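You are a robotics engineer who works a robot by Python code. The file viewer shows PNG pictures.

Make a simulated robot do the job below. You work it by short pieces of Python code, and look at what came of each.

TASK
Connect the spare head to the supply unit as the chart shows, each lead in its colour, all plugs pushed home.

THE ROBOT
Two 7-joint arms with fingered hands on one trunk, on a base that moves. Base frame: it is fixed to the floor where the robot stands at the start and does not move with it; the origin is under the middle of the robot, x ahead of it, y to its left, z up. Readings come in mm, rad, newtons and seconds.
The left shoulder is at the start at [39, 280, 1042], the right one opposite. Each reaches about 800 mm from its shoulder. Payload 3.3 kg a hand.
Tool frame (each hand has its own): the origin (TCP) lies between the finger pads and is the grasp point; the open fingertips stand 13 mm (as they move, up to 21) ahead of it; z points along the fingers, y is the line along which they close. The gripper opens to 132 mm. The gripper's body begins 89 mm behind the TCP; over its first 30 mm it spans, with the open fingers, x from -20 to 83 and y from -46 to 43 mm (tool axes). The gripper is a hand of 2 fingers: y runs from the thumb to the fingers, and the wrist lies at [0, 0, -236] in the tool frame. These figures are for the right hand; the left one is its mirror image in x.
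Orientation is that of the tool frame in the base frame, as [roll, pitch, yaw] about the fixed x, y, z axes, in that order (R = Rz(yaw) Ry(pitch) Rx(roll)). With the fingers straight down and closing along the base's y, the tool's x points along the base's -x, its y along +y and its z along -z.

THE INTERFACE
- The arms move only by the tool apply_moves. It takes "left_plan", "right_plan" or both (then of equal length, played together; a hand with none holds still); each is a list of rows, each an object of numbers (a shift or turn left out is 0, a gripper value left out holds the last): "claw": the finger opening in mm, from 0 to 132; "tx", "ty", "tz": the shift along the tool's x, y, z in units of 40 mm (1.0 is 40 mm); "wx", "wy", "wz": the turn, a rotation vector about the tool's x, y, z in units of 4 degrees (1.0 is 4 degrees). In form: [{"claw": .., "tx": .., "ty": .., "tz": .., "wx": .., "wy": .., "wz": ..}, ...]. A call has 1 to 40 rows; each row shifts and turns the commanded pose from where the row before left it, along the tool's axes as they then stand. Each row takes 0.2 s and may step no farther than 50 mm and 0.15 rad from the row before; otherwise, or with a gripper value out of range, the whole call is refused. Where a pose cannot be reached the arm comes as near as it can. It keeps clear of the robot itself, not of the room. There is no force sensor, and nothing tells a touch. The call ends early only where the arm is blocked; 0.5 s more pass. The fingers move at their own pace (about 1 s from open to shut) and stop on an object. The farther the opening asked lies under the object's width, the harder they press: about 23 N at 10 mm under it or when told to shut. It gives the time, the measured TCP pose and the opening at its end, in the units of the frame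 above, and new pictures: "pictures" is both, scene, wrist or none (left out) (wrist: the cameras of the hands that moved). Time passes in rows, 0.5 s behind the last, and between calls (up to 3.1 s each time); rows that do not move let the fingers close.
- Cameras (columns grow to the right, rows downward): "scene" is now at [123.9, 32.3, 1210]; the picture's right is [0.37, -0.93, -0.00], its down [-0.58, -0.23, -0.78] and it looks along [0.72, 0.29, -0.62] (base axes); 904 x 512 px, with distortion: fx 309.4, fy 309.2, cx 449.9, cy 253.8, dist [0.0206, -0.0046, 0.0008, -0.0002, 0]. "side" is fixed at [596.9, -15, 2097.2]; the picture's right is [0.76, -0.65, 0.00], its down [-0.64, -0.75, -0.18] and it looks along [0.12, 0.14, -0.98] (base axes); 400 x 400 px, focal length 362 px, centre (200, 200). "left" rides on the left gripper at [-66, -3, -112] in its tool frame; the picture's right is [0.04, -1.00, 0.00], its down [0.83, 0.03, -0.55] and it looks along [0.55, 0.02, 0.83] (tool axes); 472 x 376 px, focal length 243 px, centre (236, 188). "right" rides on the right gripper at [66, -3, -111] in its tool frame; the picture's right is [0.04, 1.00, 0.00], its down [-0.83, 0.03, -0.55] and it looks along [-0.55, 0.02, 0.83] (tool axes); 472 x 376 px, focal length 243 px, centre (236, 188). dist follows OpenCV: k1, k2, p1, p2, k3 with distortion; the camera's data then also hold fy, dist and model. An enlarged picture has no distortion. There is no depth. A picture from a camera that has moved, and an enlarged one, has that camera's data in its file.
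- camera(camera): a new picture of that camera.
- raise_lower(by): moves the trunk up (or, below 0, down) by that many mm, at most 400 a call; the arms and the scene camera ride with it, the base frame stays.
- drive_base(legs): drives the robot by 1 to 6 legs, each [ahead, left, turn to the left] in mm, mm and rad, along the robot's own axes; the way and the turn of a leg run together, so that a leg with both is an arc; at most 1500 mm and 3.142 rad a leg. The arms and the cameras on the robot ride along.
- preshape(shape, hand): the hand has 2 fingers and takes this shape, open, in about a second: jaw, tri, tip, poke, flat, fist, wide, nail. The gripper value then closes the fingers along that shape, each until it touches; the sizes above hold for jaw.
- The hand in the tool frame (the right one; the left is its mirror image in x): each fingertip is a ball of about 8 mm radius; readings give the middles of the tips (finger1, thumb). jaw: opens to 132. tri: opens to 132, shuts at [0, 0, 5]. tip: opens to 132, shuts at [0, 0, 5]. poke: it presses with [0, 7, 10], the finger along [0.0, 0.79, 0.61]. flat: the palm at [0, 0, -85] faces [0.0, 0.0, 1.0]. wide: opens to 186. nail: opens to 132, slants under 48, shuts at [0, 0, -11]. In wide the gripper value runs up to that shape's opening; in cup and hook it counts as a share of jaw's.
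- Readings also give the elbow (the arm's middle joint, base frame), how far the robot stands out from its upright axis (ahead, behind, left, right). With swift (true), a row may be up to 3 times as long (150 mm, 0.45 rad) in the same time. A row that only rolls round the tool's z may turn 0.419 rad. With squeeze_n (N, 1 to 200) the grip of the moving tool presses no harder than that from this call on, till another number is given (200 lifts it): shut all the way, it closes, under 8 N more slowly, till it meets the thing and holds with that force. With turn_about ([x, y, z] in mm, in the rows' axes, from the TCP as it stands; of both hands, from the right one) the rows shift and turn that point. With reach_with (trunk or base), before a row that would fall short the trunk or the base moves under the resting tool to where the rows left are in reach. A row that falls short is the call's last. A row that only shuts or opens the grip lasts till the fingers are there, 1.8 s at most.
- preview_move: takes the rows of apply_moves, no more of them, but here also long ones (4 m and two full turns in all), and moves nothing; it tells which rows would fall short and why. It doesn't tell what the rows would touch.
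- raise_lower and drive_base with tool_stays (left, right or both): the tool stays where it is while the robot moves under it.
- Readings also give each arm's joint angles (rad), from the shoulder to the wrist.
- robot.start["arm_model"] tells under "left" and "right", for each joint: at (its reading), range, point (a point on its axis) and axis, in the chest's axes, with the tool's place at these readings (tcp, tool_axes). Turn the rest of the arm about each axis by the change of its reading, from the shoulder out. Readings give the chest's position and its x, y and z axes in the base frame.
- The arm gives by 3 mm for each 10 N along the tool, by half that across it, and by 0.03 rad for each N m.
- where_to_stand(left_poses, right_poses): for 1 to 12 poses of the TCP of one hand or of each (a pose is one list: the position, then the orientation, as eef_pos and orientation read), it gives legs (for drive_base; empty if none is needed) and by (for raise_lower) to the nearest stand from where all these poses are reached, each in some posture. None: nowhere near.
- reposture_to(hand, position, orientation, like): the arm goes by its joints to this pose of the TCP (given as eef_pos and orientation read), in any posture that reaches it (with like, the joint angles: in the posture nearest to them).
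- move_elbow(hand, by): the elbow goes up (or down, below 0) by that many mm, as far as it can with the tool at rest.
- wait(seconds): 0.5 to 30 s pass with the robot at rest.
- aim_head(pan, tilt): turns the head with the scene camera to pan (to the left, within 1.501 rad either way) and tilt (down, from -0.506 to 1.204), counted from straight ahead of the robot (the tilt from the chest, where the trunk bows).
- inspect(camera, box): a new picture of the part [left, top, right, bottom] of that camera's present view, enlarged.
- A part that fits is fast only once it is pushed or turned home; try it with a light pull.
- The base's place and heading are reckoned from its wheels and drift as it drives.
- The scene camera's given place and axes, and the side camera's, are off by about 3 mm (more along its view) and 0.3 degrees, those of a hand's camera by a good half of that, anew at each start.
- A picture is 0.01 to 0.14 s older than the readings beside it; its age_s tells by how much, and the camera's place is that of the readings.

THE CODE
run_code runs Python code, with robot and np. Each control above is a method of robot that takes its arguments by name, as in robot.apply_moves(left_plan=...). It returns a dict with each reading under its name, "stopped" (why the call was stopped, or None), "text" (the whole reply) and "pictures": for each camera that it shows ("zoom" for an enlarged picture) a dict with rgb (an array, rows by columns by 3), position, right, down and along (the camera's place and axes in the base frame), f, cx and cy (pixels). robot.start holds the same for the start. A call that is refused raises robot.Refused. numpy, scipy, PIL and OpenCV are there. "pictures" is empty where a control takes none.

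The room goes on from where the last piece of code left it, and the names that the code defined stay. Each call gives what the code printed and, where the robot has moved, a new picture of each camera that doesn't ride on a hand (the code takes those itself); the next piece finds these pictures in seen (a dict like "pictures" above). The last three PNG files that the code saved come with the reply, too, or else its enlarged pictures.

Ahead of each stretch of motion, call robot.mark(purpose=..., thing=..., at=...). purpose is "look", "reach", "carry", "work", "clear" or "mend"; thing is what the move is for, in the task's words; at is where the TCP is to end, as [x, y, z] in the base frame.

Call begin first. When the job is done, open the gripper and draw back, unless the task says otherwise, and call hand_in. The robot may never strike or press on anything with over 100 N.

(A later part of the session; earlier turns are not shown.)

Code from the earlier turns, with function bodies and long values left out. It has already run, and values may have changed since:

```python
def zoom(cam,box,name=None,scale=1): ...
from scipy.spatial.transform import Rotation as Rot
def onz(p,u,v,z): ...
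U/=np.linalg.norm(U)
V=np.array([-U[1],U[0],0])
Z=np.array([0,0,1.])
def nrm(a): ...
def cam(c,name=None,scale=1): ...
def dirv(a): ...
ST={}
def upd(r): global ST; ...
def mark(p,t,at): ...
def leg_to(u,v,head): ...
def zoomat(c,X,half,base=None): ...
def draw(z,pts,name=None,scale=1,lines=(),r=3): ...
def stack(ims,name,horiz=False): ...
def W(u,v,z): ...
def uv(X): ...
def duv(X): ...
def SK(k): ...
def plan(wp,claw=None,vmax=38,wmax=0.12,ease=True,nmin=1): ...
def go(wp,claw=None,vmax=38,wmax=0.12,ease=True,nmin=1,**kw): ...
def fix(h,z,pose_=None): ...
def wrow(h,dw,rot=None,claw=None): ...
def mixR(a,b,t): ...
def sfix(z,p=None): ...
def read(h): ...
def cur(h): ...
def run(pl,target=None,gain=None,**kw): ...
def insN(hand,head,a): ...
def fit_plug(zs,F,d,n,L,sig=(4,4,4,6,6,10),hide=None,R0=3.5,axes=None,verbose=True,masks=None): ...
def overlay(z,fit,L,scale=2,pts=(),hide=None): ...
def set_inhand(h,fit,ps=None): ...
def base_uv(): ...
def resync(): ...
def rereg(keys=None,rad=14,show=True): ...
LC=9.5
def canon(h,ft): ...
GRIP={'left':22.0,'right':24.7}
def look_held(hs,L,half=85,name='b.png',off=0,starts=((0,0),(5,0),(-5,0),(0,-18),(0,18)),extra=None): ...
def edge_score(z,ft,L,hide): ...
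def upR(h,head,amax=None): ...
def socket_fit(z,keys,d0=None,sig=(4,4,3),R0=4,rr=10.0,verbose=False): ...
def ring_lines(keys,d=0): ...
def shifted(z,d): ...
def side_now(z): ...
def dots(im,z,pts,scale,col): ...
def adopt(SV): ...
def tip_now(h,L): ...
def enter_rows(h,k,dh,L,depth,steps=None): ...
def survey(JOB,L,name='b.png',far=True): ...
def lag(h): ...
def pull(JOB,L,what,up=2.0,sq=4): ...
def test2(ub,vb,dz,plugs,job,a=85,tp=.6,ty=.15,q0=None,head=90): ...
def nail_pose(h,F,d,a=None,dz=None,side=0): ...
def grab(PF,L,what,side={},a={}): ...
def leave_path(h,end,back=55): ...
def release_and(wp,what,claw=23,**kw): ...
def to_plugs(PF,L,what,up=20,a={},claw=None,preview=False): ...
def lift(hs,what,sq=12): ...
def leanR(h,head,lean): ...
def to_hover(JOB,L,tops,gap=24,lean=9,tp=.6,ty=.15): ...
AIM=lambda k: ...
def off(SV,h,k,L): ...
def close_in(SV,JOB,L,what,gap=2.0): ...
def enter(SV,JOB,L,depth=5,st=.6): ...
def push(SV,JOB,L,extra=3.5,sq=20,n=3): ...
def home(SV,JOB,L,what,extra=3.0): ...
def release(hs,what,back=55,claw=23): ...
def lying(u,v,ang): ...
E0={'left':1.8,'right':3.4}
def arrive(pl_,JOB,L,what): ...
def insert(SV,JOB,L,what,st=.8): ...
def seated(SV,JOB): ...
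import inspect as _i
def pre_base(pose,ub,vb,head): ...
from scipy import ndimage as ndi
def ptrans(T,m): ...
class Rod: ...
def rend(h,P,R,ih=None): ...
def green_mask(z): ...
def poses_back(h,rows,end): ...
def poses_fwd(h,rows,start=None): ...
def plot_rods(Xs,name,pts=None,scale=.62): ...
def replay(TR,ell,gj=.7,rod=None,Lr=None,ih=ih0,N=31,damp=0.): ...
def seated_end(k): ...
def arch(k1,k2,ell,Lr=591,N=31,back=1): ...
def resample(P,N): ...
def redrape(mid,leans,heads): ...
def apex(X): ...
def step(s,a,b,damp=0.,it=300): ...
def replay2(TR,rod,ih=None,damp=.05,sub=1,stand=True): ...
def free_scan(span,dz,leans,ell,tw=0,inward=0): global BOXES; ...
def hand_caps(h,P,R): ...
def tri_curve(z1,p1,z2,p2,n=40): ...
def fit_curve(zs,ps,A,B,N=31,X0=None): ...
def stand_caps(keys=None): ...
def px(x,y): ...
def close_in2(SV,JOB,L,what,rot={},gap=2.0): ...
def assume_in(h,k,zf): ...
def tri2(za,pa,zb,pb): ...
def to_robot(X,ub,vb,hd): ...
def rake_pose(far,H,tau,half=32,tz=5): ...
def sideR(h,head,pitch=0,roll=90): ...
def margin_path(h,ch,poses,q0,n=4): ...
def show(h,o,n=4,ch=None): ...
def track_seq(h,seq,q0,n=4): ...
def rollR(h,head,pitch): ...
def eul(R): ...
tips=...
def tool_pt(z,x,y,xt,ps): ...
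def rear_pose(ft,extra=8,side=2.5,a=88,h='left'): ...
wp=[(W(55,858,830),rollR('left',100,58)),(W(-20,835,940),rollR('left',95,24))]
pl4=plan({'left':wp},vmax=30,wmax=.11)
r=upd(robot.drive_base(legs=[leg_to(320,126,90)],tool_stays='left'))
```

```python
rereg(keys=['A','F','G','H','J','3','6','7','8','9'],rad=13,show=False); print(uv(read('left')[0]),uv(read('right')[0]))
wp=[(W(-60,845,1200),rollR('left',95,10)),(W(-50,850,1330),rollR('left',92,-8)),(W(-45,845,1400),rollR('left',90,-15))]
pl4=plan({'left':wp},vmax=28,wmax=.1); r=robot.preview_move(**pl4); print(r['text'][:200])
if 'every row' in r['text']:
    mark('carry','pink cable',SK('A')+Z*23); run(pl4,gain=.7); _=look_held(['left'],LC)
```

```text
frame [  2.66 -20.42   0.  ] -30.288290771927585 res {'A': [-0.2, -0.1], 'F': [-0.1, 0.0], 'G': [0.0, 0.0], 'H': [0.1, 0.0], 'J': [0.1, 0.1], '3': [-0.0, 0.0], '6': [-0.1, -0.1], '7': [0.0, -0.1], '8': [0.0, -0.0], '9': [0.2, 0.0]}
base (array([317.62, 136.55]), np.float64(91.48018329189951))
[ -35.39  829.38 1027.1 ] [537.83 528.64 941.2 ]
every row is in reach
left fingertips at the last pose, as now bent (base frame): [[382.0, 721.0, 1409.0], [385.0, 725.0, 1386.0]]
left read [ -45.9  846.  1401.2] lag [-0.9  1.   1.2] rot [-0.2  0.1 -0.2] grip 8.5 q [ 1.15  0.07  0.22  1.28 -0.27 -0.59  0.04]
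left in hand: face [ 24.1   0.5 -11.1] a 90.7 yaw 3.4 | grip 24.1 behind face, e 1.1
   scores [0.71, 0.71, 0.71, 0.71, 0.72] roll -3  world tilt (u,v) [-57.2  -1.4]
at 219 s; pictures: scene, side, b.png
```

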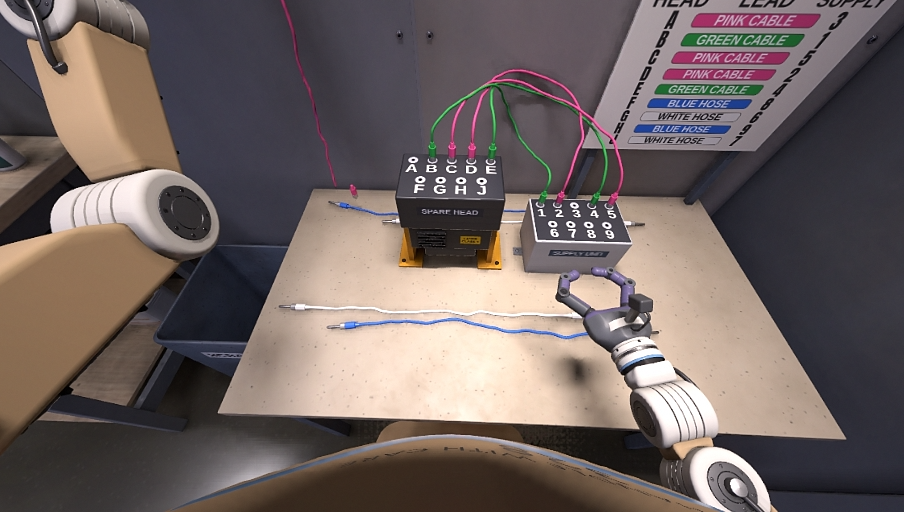

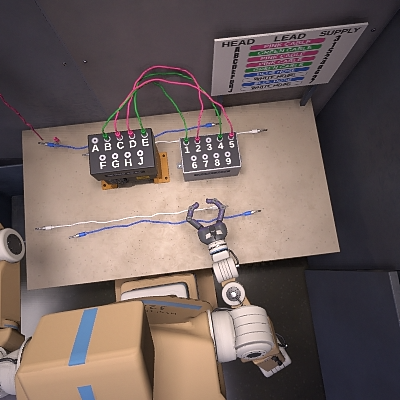

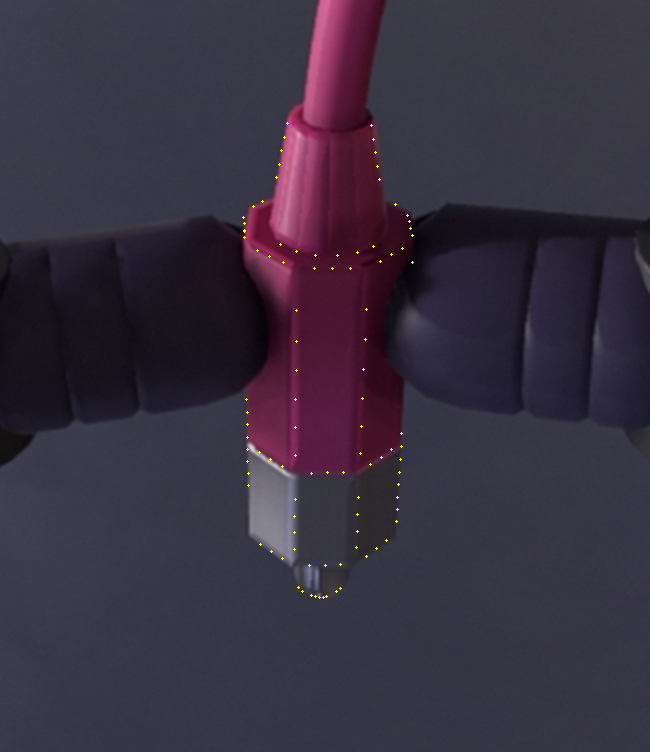

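```python
ims=[]
for i in range(2):
    z1=sfix(zoom('scene',[290,150,400,215])); ims.append(draw(z1,[],scale=.8))
z2=side_now(zoom('side',[20,110,90,180])); 
stack(ims,'a.png',True); draw(z2,[],'b.png',scale=1.6); print(z1.get('age_s'),z2.get('age_s'))
```

```text
0.13 0.11
at 223 s; pictures: a.png, b.png
```

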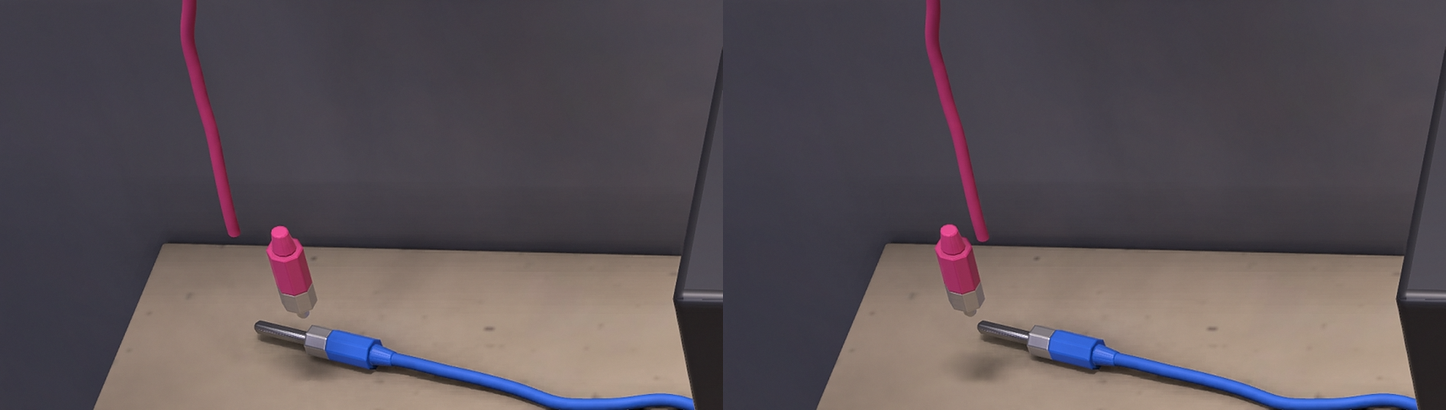

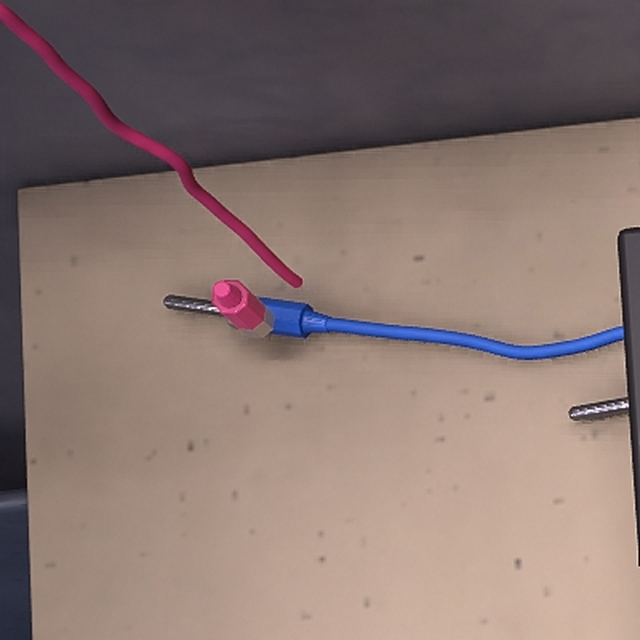

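```python
wp=[(W(-10,690,1405),rollR('left',90,-18)),(W(70,590,1405),rollR('left',88,-20)),(W(165,572,1400),rollR('left',85,-20))]
pl4=plan({'left':wp},vmax=24,wmax=.1); r=robot.preview_move(**pl4); print(len(pl4['left_plan']),r['text'][:200])
if 'every row' in r['text']:
    mark('carry','pink cable',SK('A')+Z*23); run(pl4,gain=.7)
    mark('reach','pink cable',W(205,572,790)); upd(robot.preshape(shape='jaw',hand='right')); print(ST['right_fingertips'],ST['right_grip_width'])
    def pink_end(z):
        a=np.array(z['rgb']).astype(float); m=(a[...,0]>a[...,1]*1.7+25)&(a[...,2]>a[...,1]*1.05); m=ndi.binary_opening(m,np.ones((3,3)))
        dt=ndi.distance_transform_edt(m); y,x=np.nonzero(dt>dt.max()*.8); return x.mean(),y.mean()
    b0=sfix(cam('scene')); s0=side_now(cam('side')); ims=[]
    for i in range(3):
        z1=sfix(zoomat('scene',W(205,572,800),70,b0)); z2=side_now(zoomat('side',W(205,572,800),35,s0)); print(tri2(z1,pink_end(z1),z2,pink_end(z2)))
        ims+=[draw(z1,[],scale=.55).crop((100,0,400,282)),draw(z2,[],scale=.7)]
    stack(ims[:4],'a.png',True)
```

```text
19 left hand would fall short: row 14 (row 14: the arm would meet the robot's body; short by 20.0 mm and 0.017 rad; another posture of the arm reaches the last pose; with reach_with the robot looks for a
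at 226 s; pictures: scene, side
```

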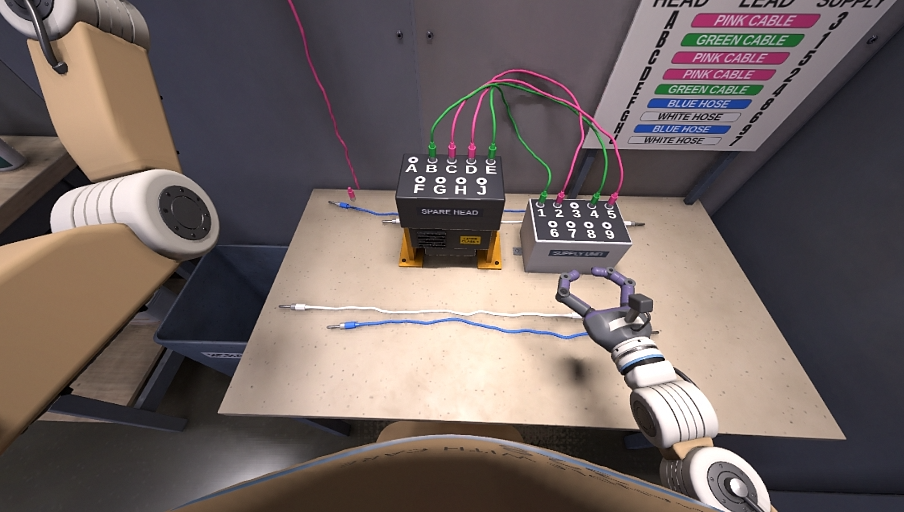

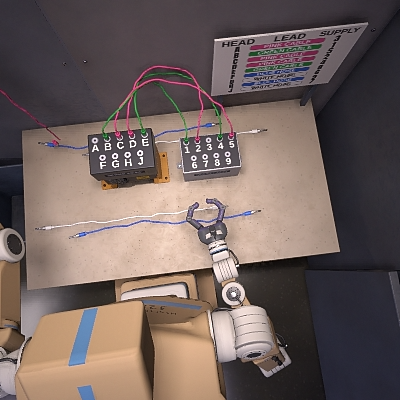

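```python
def pink_end(z):
    a=np.array(z['rgb']).astype(float); m=(a[...,0]>a[...,1]*1.7+25)&(a[...,2]>a[...,1]*1.05); m=ndi.binary_opening(m,np.ones((3,3)))
    dt=ndi.distance_transform_edt(m); y,x=np.nonzero(dt>dt.max()*.8); return x.mean(),y.mean()
ok=False
for X,hd,pt in [((160,592,1400),62,-20),((150,596,1400),55,-15),((120,596,1400),62,-15),((90,600,1400),70,-15)]:
    wp=[(W(-15,700,1405),rollR('left',82,-16)),(W(50,612,1405),rollR('left',(hd+82)/2,pt)),(W(*X),rollR('left',hd,pt))]
    pl4=plan({'left':wp},vmax=24,wmax=.1); r=robot.preview_move(**pl4); print(X,hd,len(pl4['left_plan']),r['text'][:130])
    if 'every row' in r['text']: ok=True; break
if ok:
    HP=W(X[0],X[1],800)+dirv(hd-90)*40
    mark('carry','pink cable',SK('A')+Z*23); run(pl4,gain=.7)
    mark('reach','pink cable',HP); upd(robot.preshape(shape='jaw',hand='right')); print(ST['right_fingertips'],ST['right_grip_width'])
    b0=sfix(cam('scene')); s0=side_now(cam('side')); ims=[]
    for i in range(3):
        z1=sfix(zoomat('scene',HP,70,b0)); z2=side_now(zoomat('side',HP,35,s0))
        try: print(tri2(z1,pink_end(z1),z2,pink_end(z2)))
        except Exception as e: print(e)
        ims+=[draw(z1,[],scale=.55).crop((100,0,400,282)),draw(z2,[],scale=.7)]
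    stack(ims[:4],'a.png',True)
```

```text
(160, 592, 1400) 62 18 every row is in reach
left fingertips at the last pose, as now bent (base frame): [[426.0, 402.0, 1406.0], [433.0, 406.0, 1383.0]]
left read [ 159.1  592.8 1399.9] lag [-0.9  0.8 -0.1] rot [ 0.3 -0.2 -0.1] grip 8.6 q [ 0.87  0.17  0.07  2.41 -1.11 -0.87  1.34]
[[0.0, 71.4, 6.4], [0.5, -73.7, 4.9]] 127.5
(array([165.9, 608.6, 828.7]), np.float64(135.7))
(array([210.9, 516.6, 855.5]), np.float64(13.7))
(array([154.3, 615.1, 724.9]), np.float64(162.4))
at 237 s; pictures: scene, side, a.png
```

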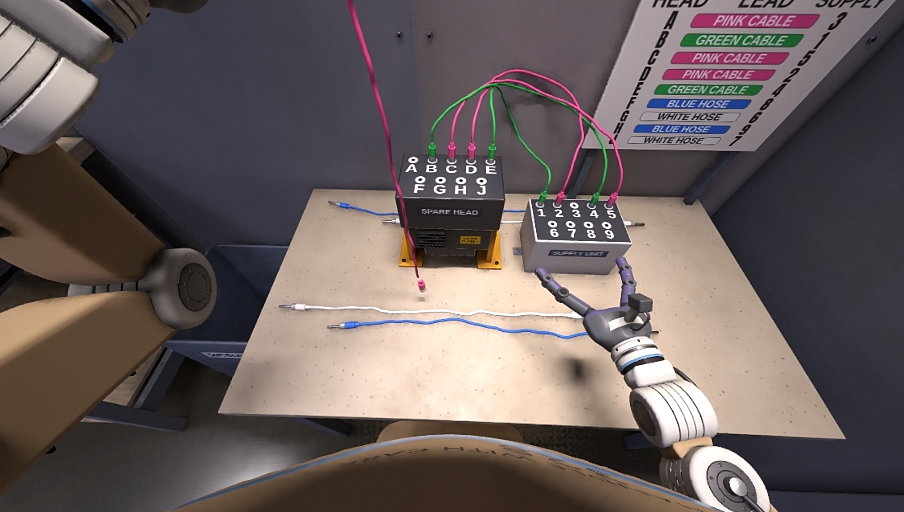

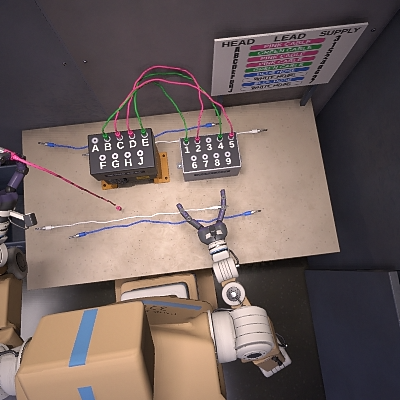

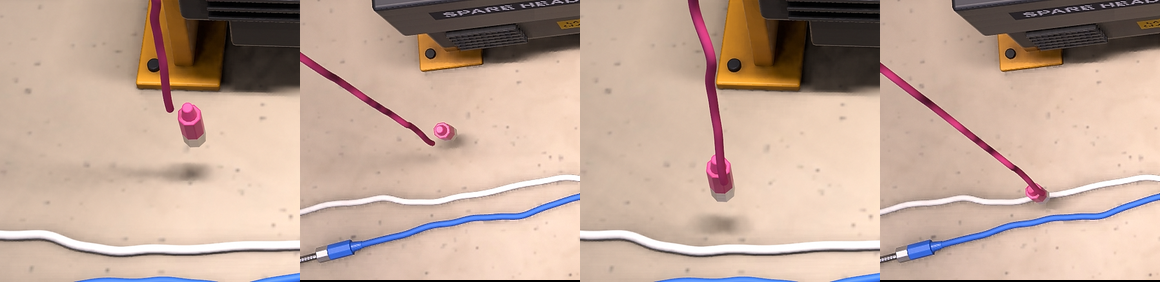

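```python
P,R=cur('left'); Rr=insN('right',138,80)
wp={'left':[(P-Z*20,R),(P-Z*36,R)],'right':[(W(440,500,890),mixR(cur('right')[1],Rr,.5)),(W(320,470,830),Rr)]}
pl4=plan(wp,claw={'right':50},vmax=24,wmax=.1); r=robot.preview_move(**pl4); print(len(pl4['left_plan']),r['text'][:130])
if 'every row' in r['text']:
    mark('reach','pink cable',HP); run(pl4,gain=.7); print(ST['right_fingertips'])
    b0=sfix(cam('scene')); s0=side_now(cam('side')); ims=[]
    for i in range(3):
        z1=sfix(zoomat('scene',HP,70,b0)); ims+=[draw(z1,[],scale=.9).crop((150,0,650,460))]
    stack(ims,'a.png',True); zr=fix('right',cam('right')); draw(zr,[],'b.png',scale=2)
```

```text
13 every row is in reach
left fingertips at the last pose, as now bent (base frame): [[426.0, 402.0, 1370.0], [433.0, 406.0, 1347.0]]
left read [ 159.6  591.  1363.5] lag [ 0.2 -1.6 -0.4] rot [-0. -0. -0.] grip 8.6 q [ 0.68  0.08  0.12  2.44 -1.01 -0.82  1.11]
right read [321.5 468.1 828.7] lag [ 1.5 -1.9 -1.3] rot [0.1 0.2 0.1] grip 49.4 q [-0.21  0.25 -0.62  1.61 -0.16  0.13  1.59]
[[0.1, 32.9, 5.4], [-0.8, -33.9, 5.7]]
at 245 s; pictures: scene, side, a.png, b.png
```

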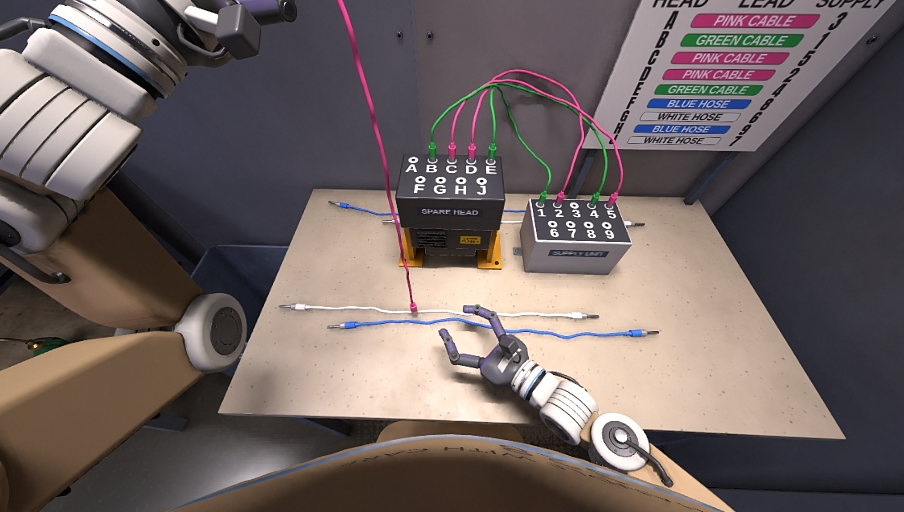

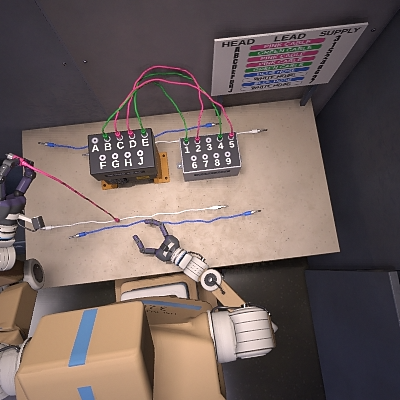

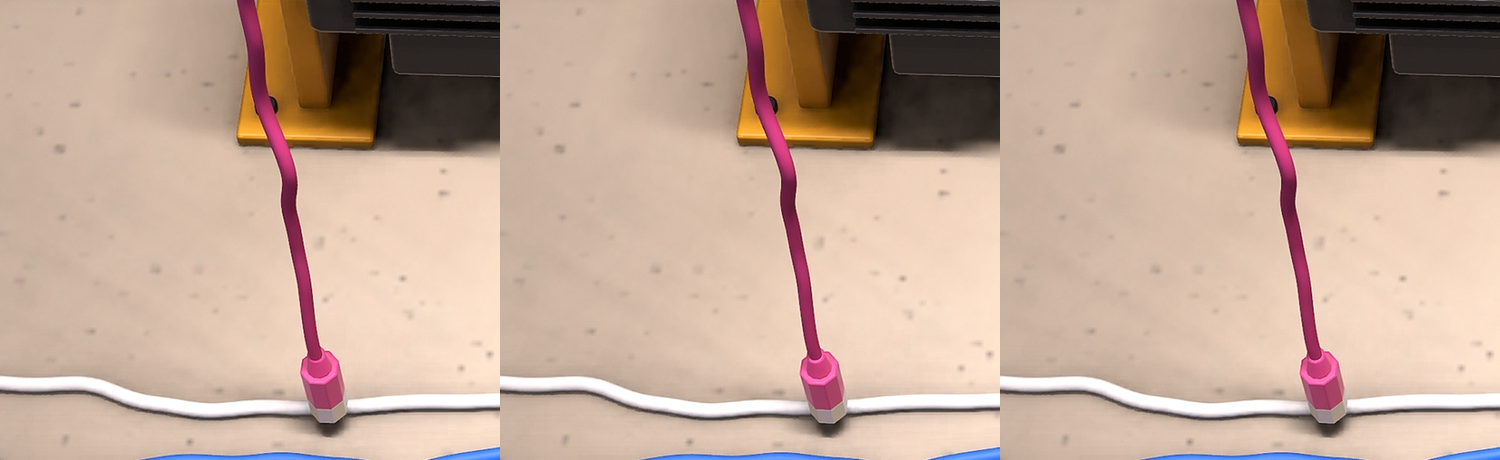

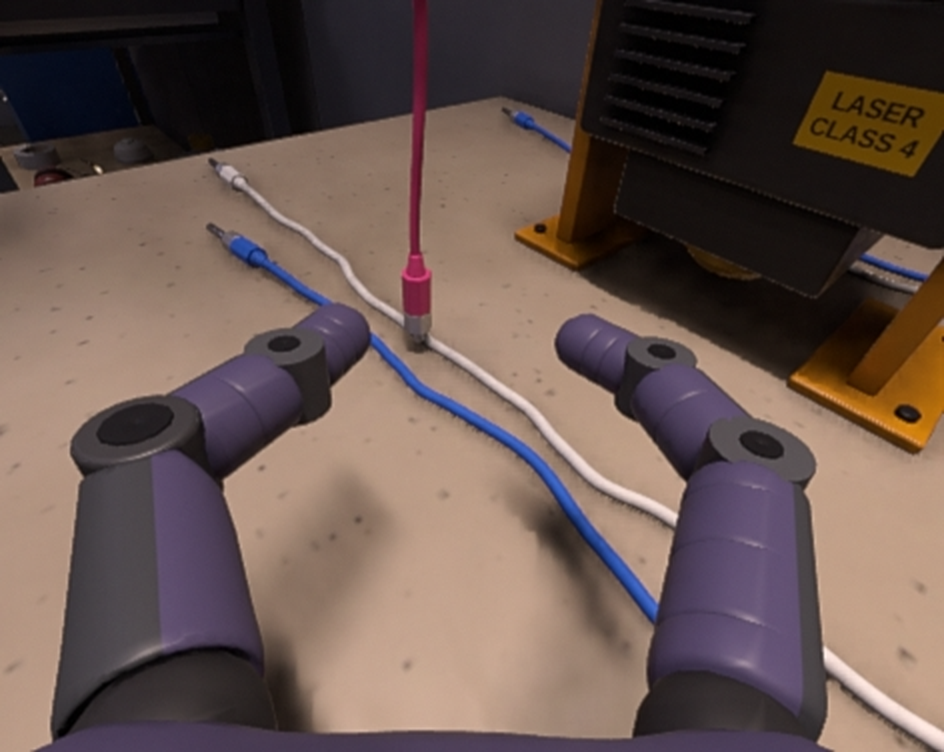

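```python
tipX=onz(zr,418/2,347/2,738.5); print(uv(tipX))
zrz=fix('right',zoomat('right',tipX+Z*28,50,zr)); z1=sfix(zoomat('scene',tipX+Z*28,30,b0)); z2=side_now(zoomat('side',tipX+Z*28,15,s0))
print(tri2(zrz,pink_end(zrz),z1,pink_end(z1)),tri2(z2,pink_end(z2),z1,pink_end(z1)))
c=W(*tri2(zrz,pink_end(zrz),z1,pink_end(z1))[0]); F0=c-Z*21; cands=[]
for ro in (0,15,30):
    f=fit_plug([zrz],F0,-Z,dirv(ro),LC,sig=(3,3,2,6,6,12),R0=3,verbose=False); cands.append((edge_score(zrz,f,LC,None),f))
s,f=max(cands,key=lambda x:x[0]); print([round(x[0],2) for x in cands])
f=fit_plug([zrz,z1],*f,LC,sig=(3,3,3,6,6,12),R0=2); print(uv(f[0]),np.degrees(duv(f[1])),np.degrees(np.arctan2(f[2]@V,f[2]@U))%45)
stack([overlay(zrz,f,LC,scale=1.4).crop((100,0,560,526)),overlay(z1,f,LC,scale=1).crop((220,0,680,513)),overlay(z2,f,LC,scale=1.3)],'a.png',True)
```

```text
[224.29 522.21 738.5 ]
(array([223.9, 521.5, 775.1]), np.float64(2.6)) (array([218.7, 530.9, 753.6]), np.float64(3.5))
[np.float32(0.73), np.float32(0.73), np.float32(0.73)]
fit dp [-0.3 -0.   0.2 -0.3 -0.1  0.3] n [126, 104] rms 0.56
[223.28 523.57 751.46] [  1.63  -1.87 -57.24] 44.04320922119636
at 245 s; pictures: a.png
```

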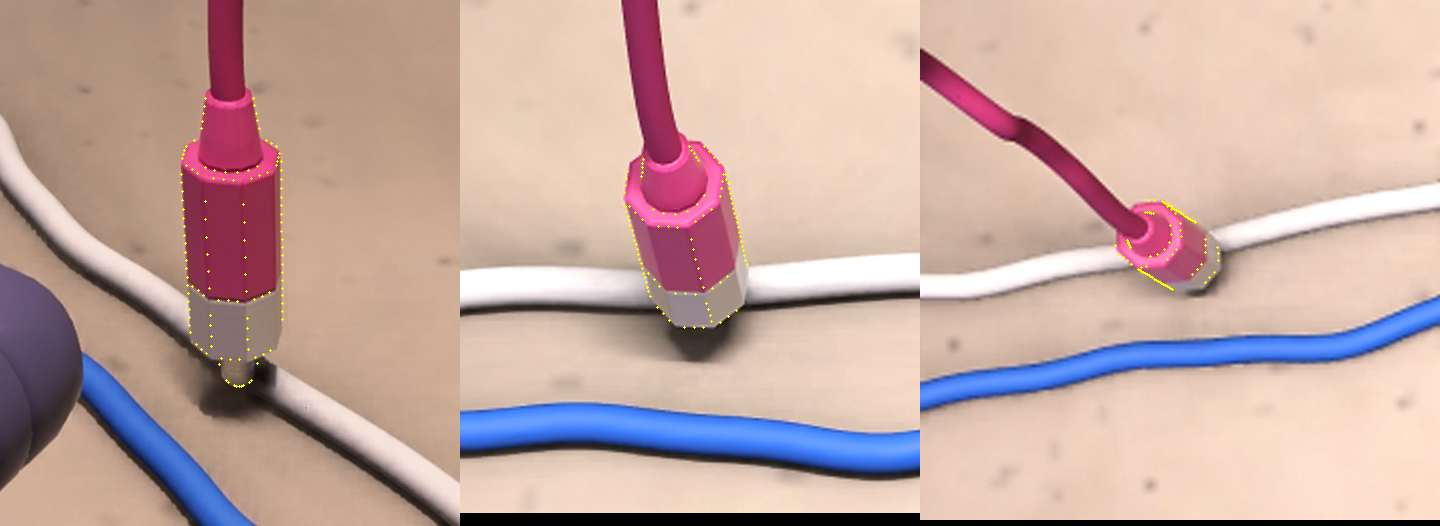

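```python
PZ={'left':-12.,'right':4.5}
def jaw_pose(h,f,head,a=79,grip=23):
    F,d=f[:2]; R=insN(h,head,a); ax=np.cross(-Z,d); R=Rot.from_rotvec(ax).as_matrix()@R
    return F-d*grip-R@np.array([0,-0.5,4.5]),R
gp=jaw_pose('right',f,134); print(uv(gp[0]))
mark('reach','pink cable',gp[0]); go({'right':[(gp[0]-gp[1][:,2]*40,gp[1]),gp]},claw={'right':32},vmax=20,gain=.5)
zr=fix('right',cam('right')); zrz=fix('right',zoomat('right',f[0]+Z*18,90,zr)); z1=sfix(zoomat('scene',f[0]+Z*18,30,sfix(cam('scene')))); z2=side_now(zoomat('side',f[0]+Z*18,17,s0))
f=fit_plug([zrz],*f,LC,sig=(3,3,3,3,3,6),R0=3); P,R=cur('right'); print(uv(f[0]),'in tool',(R.T@(f[0]-f[1]*23-P)).round(1),ST['right_fingertips'])
stack([overlay(zrz,f,LC,scale=1.4),overlay(z1,f,LC,scale=1).crop((220,0,680,513)),overlay(z2,f,LC,scale=1.3)],'a.png',True)
```

```text
[226.02 521.52 775.48]
right read [223.3 524.5 775.1] lag [-2.8  3.  -0.4] rot [ 0.1 -0.1  0. ] grip 30.4 q [ 0.04 -0.13 -0.66  1.02 -0.05  0.22  1.46]
fit dp [ 0.2  1.1  0.4 -0.3 -0.4  0.9] n [122] rms 0.41
[223.75 524.53 751.2 ] in tool [-0.4  0.5  3.1] [[0.0, 24.3, 5.2], [-0.6, -24.6, 5.2]]
at 247 s; pictures: scene, side, a.png
```

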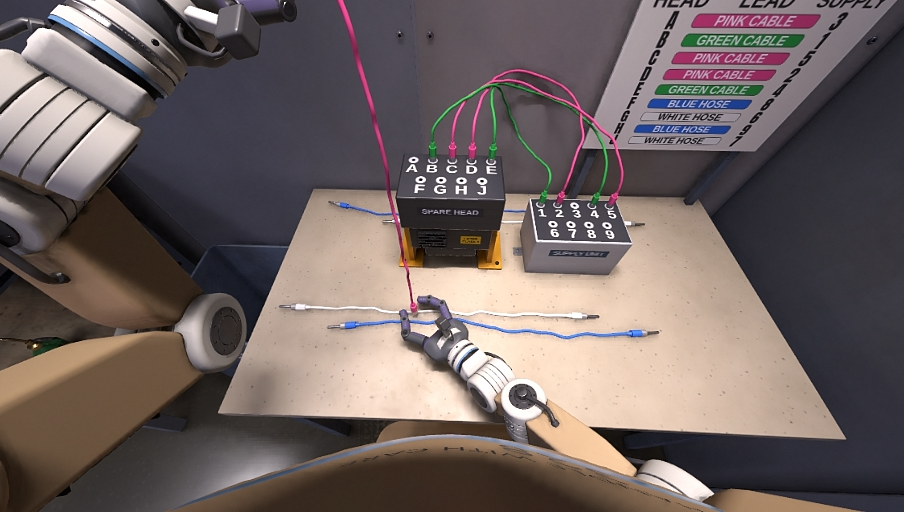

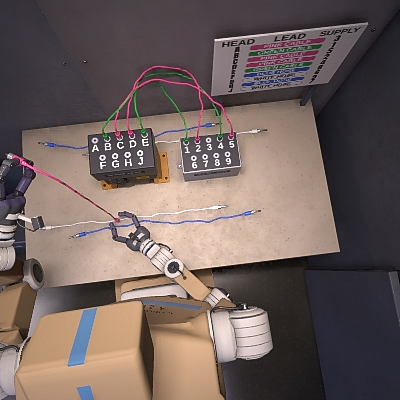

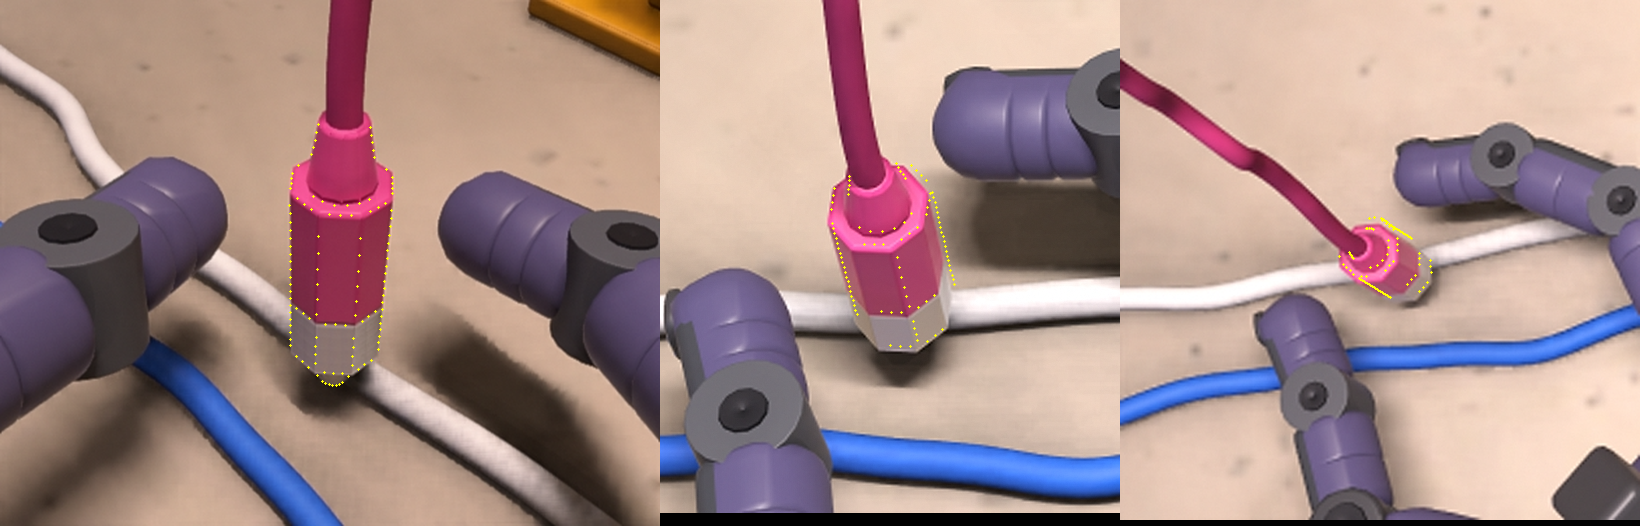

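```python
set_inhand('right',canon('right',f))
run({'right_plan':[{'claw':0}]},squeeze_n=12); print(ST['right_fingertips'])
import re
for n_ in ('set_inhand','look_held'):
    s_=_i.getsource(globals()[n_]).replace('np.array([0,0,-12.])','np.array([0,0,PZ[h]])').replace('np.array([0,IH[h][0][1],-12.])','np.array([0,IH[h][0][1],PZ[h]])'); exec(s_)
E0['right']=-1.4; GRIP['right']=23.; _=look_held(['left','right'],LC)
```

```text
right in hand: face [-23.    0.4   7.3] a 79.5 yaw -0.2 | grip 26.2 behind face, e 14.7
right read [223.4 524.1 775.3] lag [-1.3  1.1  0. ] rot [ 0.  -0.1  0. ] grip 0.0 q [ 0.04 -0.13 -0.66  1.02 -0.05  0.21  1.46]
[[0.1, 6.1, 4.3], [0.3, -5.7, 5.0]]
left in hand: face [24.   0.3 -6.3] a 81.8 yaw 3.3 | grip 24.5 behind face, e 2.2
   scores [0.73, 0.73, 0.73, 0.72, 0.73] roll 2  world tilt (u,v) [-46.9  32.4]
right in hand: face [-23.    1.6   5.3] a 85.6 yaw 0.7 | grip 23.0 behind face, e -1.0
   scores [0.38, 0.38, 0.38, 0.38, 0.38] roll 4  world tilt (u,v) [ 6.8 -6.1]
at 249 s; pictures: scene, side, b.png
```

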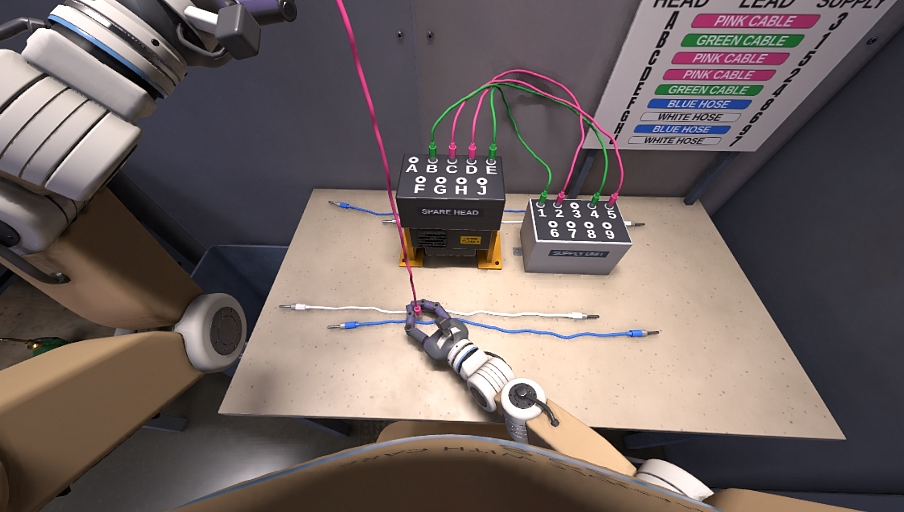

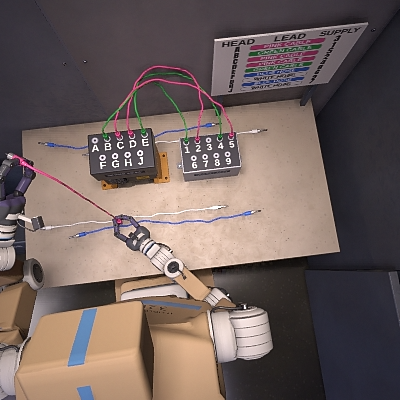

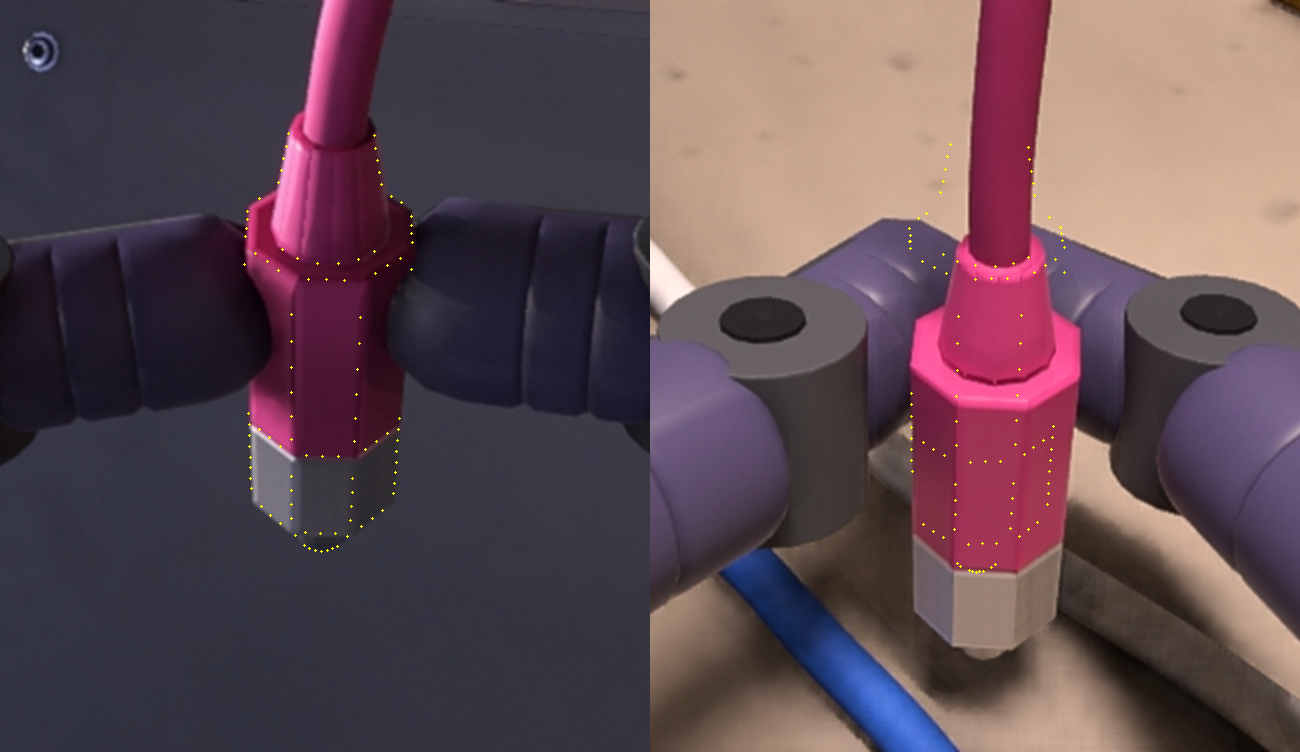

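```python
mark('mend','pink cable',cur('right')[0]); run({'right_plan':[{'claw':22}]},squeeze_n=200); print(ST['right_fingertips'])
def see_free(f,h='right',L=LC,half=90,starts=(0,-6,-12)):
    ps=cur(h); zr=fix(h,cam(h)); zrz=fix(h,zoomat(h,f[0]+Z*18,half,zr)); z1=sfix(zoomat('scene',f[0]+Z*18,30,sfix(cam('scene')))); z2=side_now(zoomat('side',f[0]+Z*18,17,side_now(cam('side')))); c=[]
    hd=nrm(ps[1][:,2]-Z*ps[1][2,2])
    for o in starts:
        g=fit_plug([zrz],f[0]+hd*o,f[1],f[2],L,sig=(2,3,3,4,4,8),R0=3,verbose=False); c.append((edge_score(zrz,g,L,None),g))
    s,g=max(c,key=lambda x:x[0]); print('score %.2f'%s,uv(g[0]).round(1),'tilt',np.degrees(duv(g[1])[:2]).round(1),'grip point in tool',(ps[1].T@(g[0]-g[1]*23-ps[0])).round(1))
    stack([overlay(zrz,g,L,scale=1.4),overlay(z1,g,L,scale=1).crop((220,0,680,513)),overlay(z2,g,L,scale=1.3)],'a.png',True); return g
f2=see_free(f)
```

```text
right read [223.3 524.2 775.3] lag [-1.3  1.2  0. ] rot [ 0.  -0.1  0. ] grip 22.6 q [ 0.04 -0.13 -0.66  1.02 -0.05  0.21  1.46]
[[0.2, 18.5, 4.9], [0.5, -18.6, 4.5]]
score 0.76 [224.9 523.1 750.5] tilt [ 2.3 -2.1] grip point in tool [-1.5  0.1  1.5]
at 251 s; pictures: scene, side, a.png
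```

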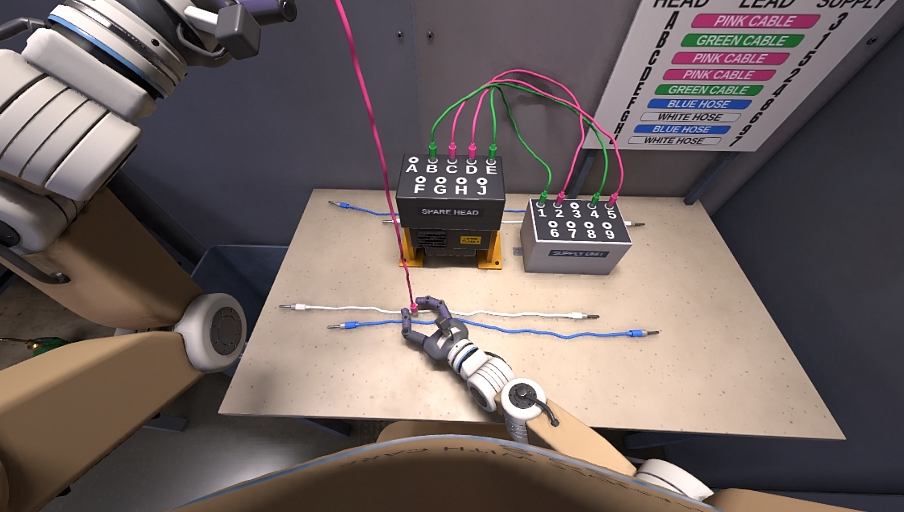

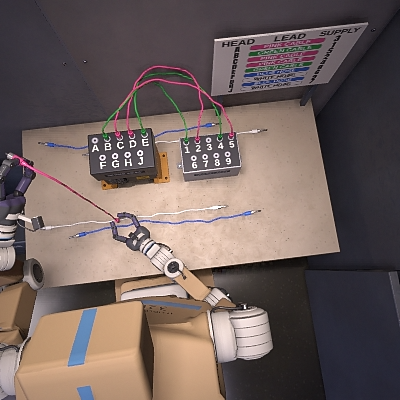

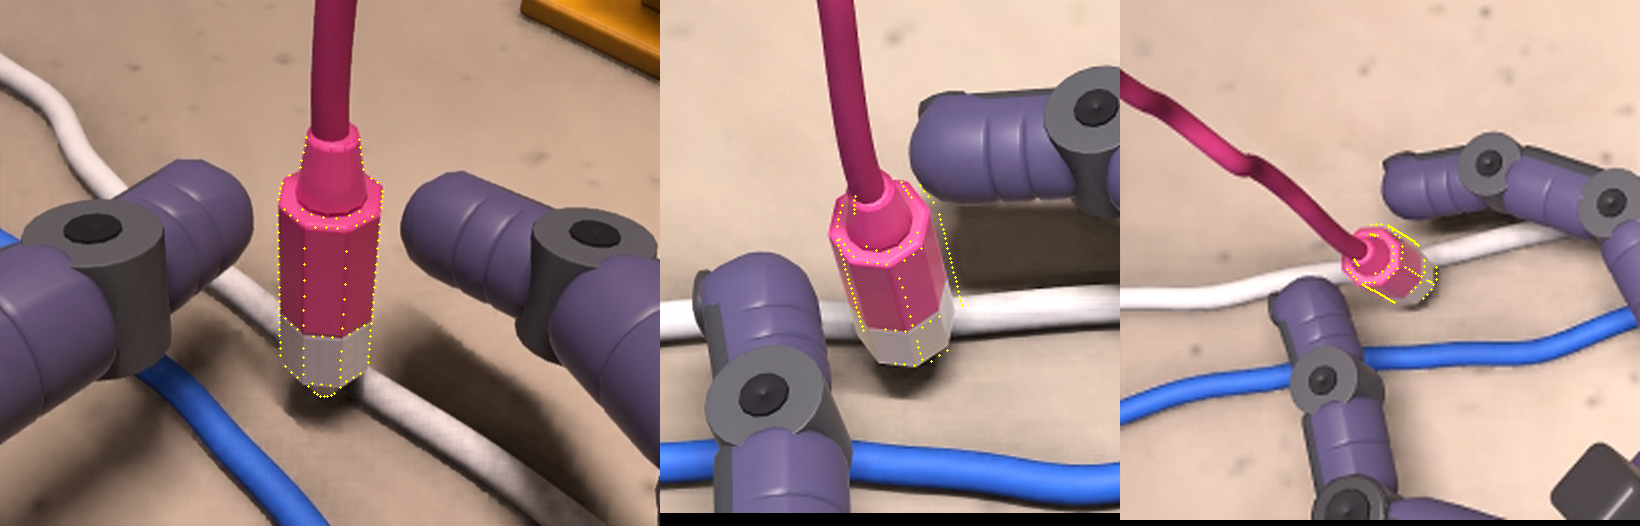

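```python
P,R=cur('right'); zt=tips('right')[0][2]
z1=sfix(zoomat('scene',f2[0]+Z*18,24,sfix(cam('scene')))); z2=side_now(zoomat('side',f2[0]+Z*18,13,side_now(cam('side'))))
th=np.linspace(0,2*np.pi,50); ims=[]
for z,sc_ in ((z1,1.),(z2,1.6)):
    g=fit_plug([z],*f2,LC,sig=(.3,3,3,1,1,6),R0=2.5,verbose=False); dl=g[0]-f2[0]; print('shift',duv(dl).round(1))
    im=overlay(z,g,LC,scale=sc_)
    for t in tips('right'):
        c=t+dl; e1=z['right']; e2=z['down']; dots(im,z,np.array([c+8*(e1*np.cos(a)+e2*np.sin(a)) for a in th]),sc_,(0,255,0))
    ims.append(im)
zr=fix('right',cam('right')); zrz=fix('right',zoomat('right',f2[0]+Z*18,90,zr)); im=draw(zrz,[],scale=1.6)
for t in tips('right'): dots(im,zrz,np.array([t+8*(zrz['right']*np.cos(a)+zrz['down']*np.sin(a)) for a in th]),1.6,(0,255,0))
stack(ims,'a.png',True); im.save('b.png')
```

```text
shift [-1.2  0.1 -0.1]
shift [-0.8 -0.4 -0. ]
at 251 s; pictures: a.png, b.png
```

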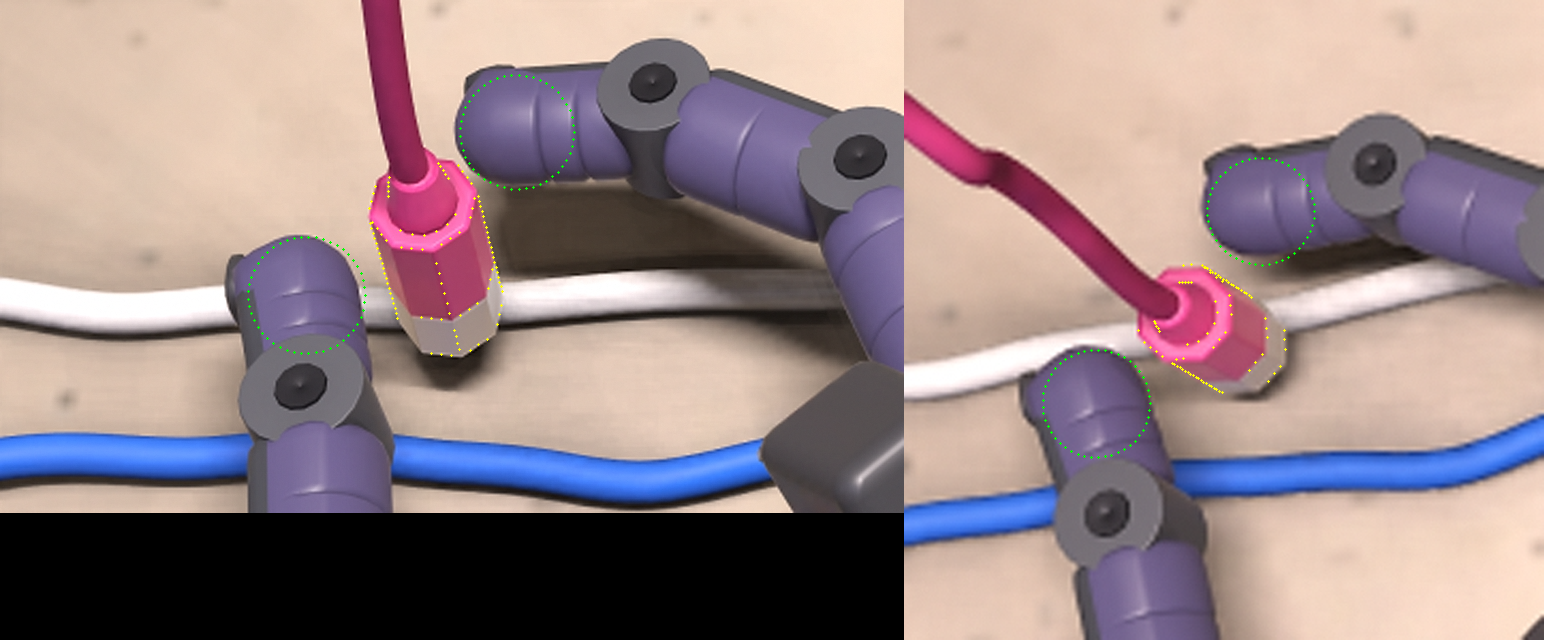

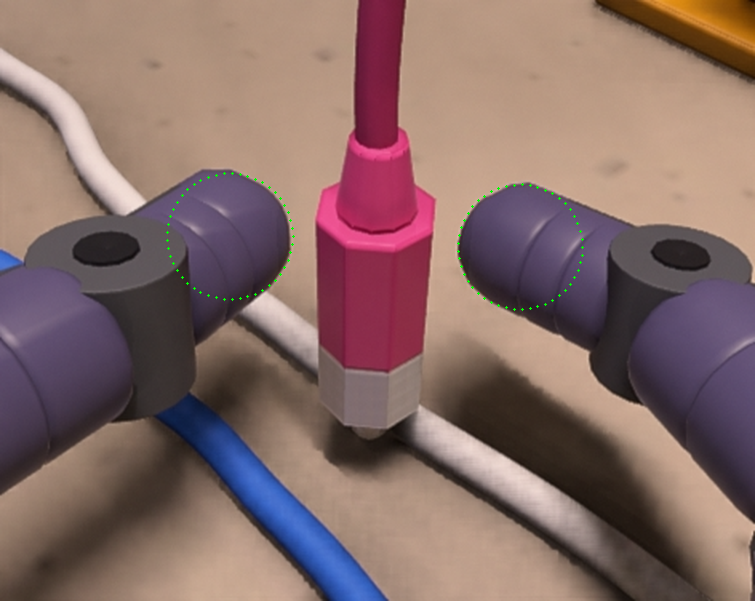

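```python
P,R=cur('right'); hd=nrm(R[:,2]-Z*R[2,2])
run({'right_plan':[wrow('right',-hd*3.8-Z*.3)]}); f2=see_free(f2,starts=(0,-2,2))
run({'right_plan':[{'claw':17.5},{'claw':13.5},{'claw':10}]},squeeze_n=6); print(ST['right_fingertips'])
f3_=see_free(f2,starts=(0,-3,3))
```

```text
right read [225.8 520.7 774.9] lag [-1.4  0.4 -0.1] rot [-0.1 -0.1 -0. ] grip 22.5 q [ 0.03 -0.12 -0.66  1.03 -0.05  0.21  1.46]
score 0.78 [224.7 522.2 750.5] tilt [ 2.2 -1.9] grip point in tool [-0.4 -0.6  4.6]
right read [225.5 520.9 774.9] lag [-1.8  0.6 -0.1] rot [ 0.  -0.   0.1] grip 14.6 q [ 0.03 -0.12 -0.66  1.03 -0.05  0.21  1.46]
[[0.2, 13.0, 4.2], [-0.1, -14.4, 3.9]]
score 0.74 [223.9 522.5 751.1] tilt [ 1.4 -1.8] grip point in tool [ 0.2 -0.8  4.9]
at 253 s; pictures: scene, side, a.png
```

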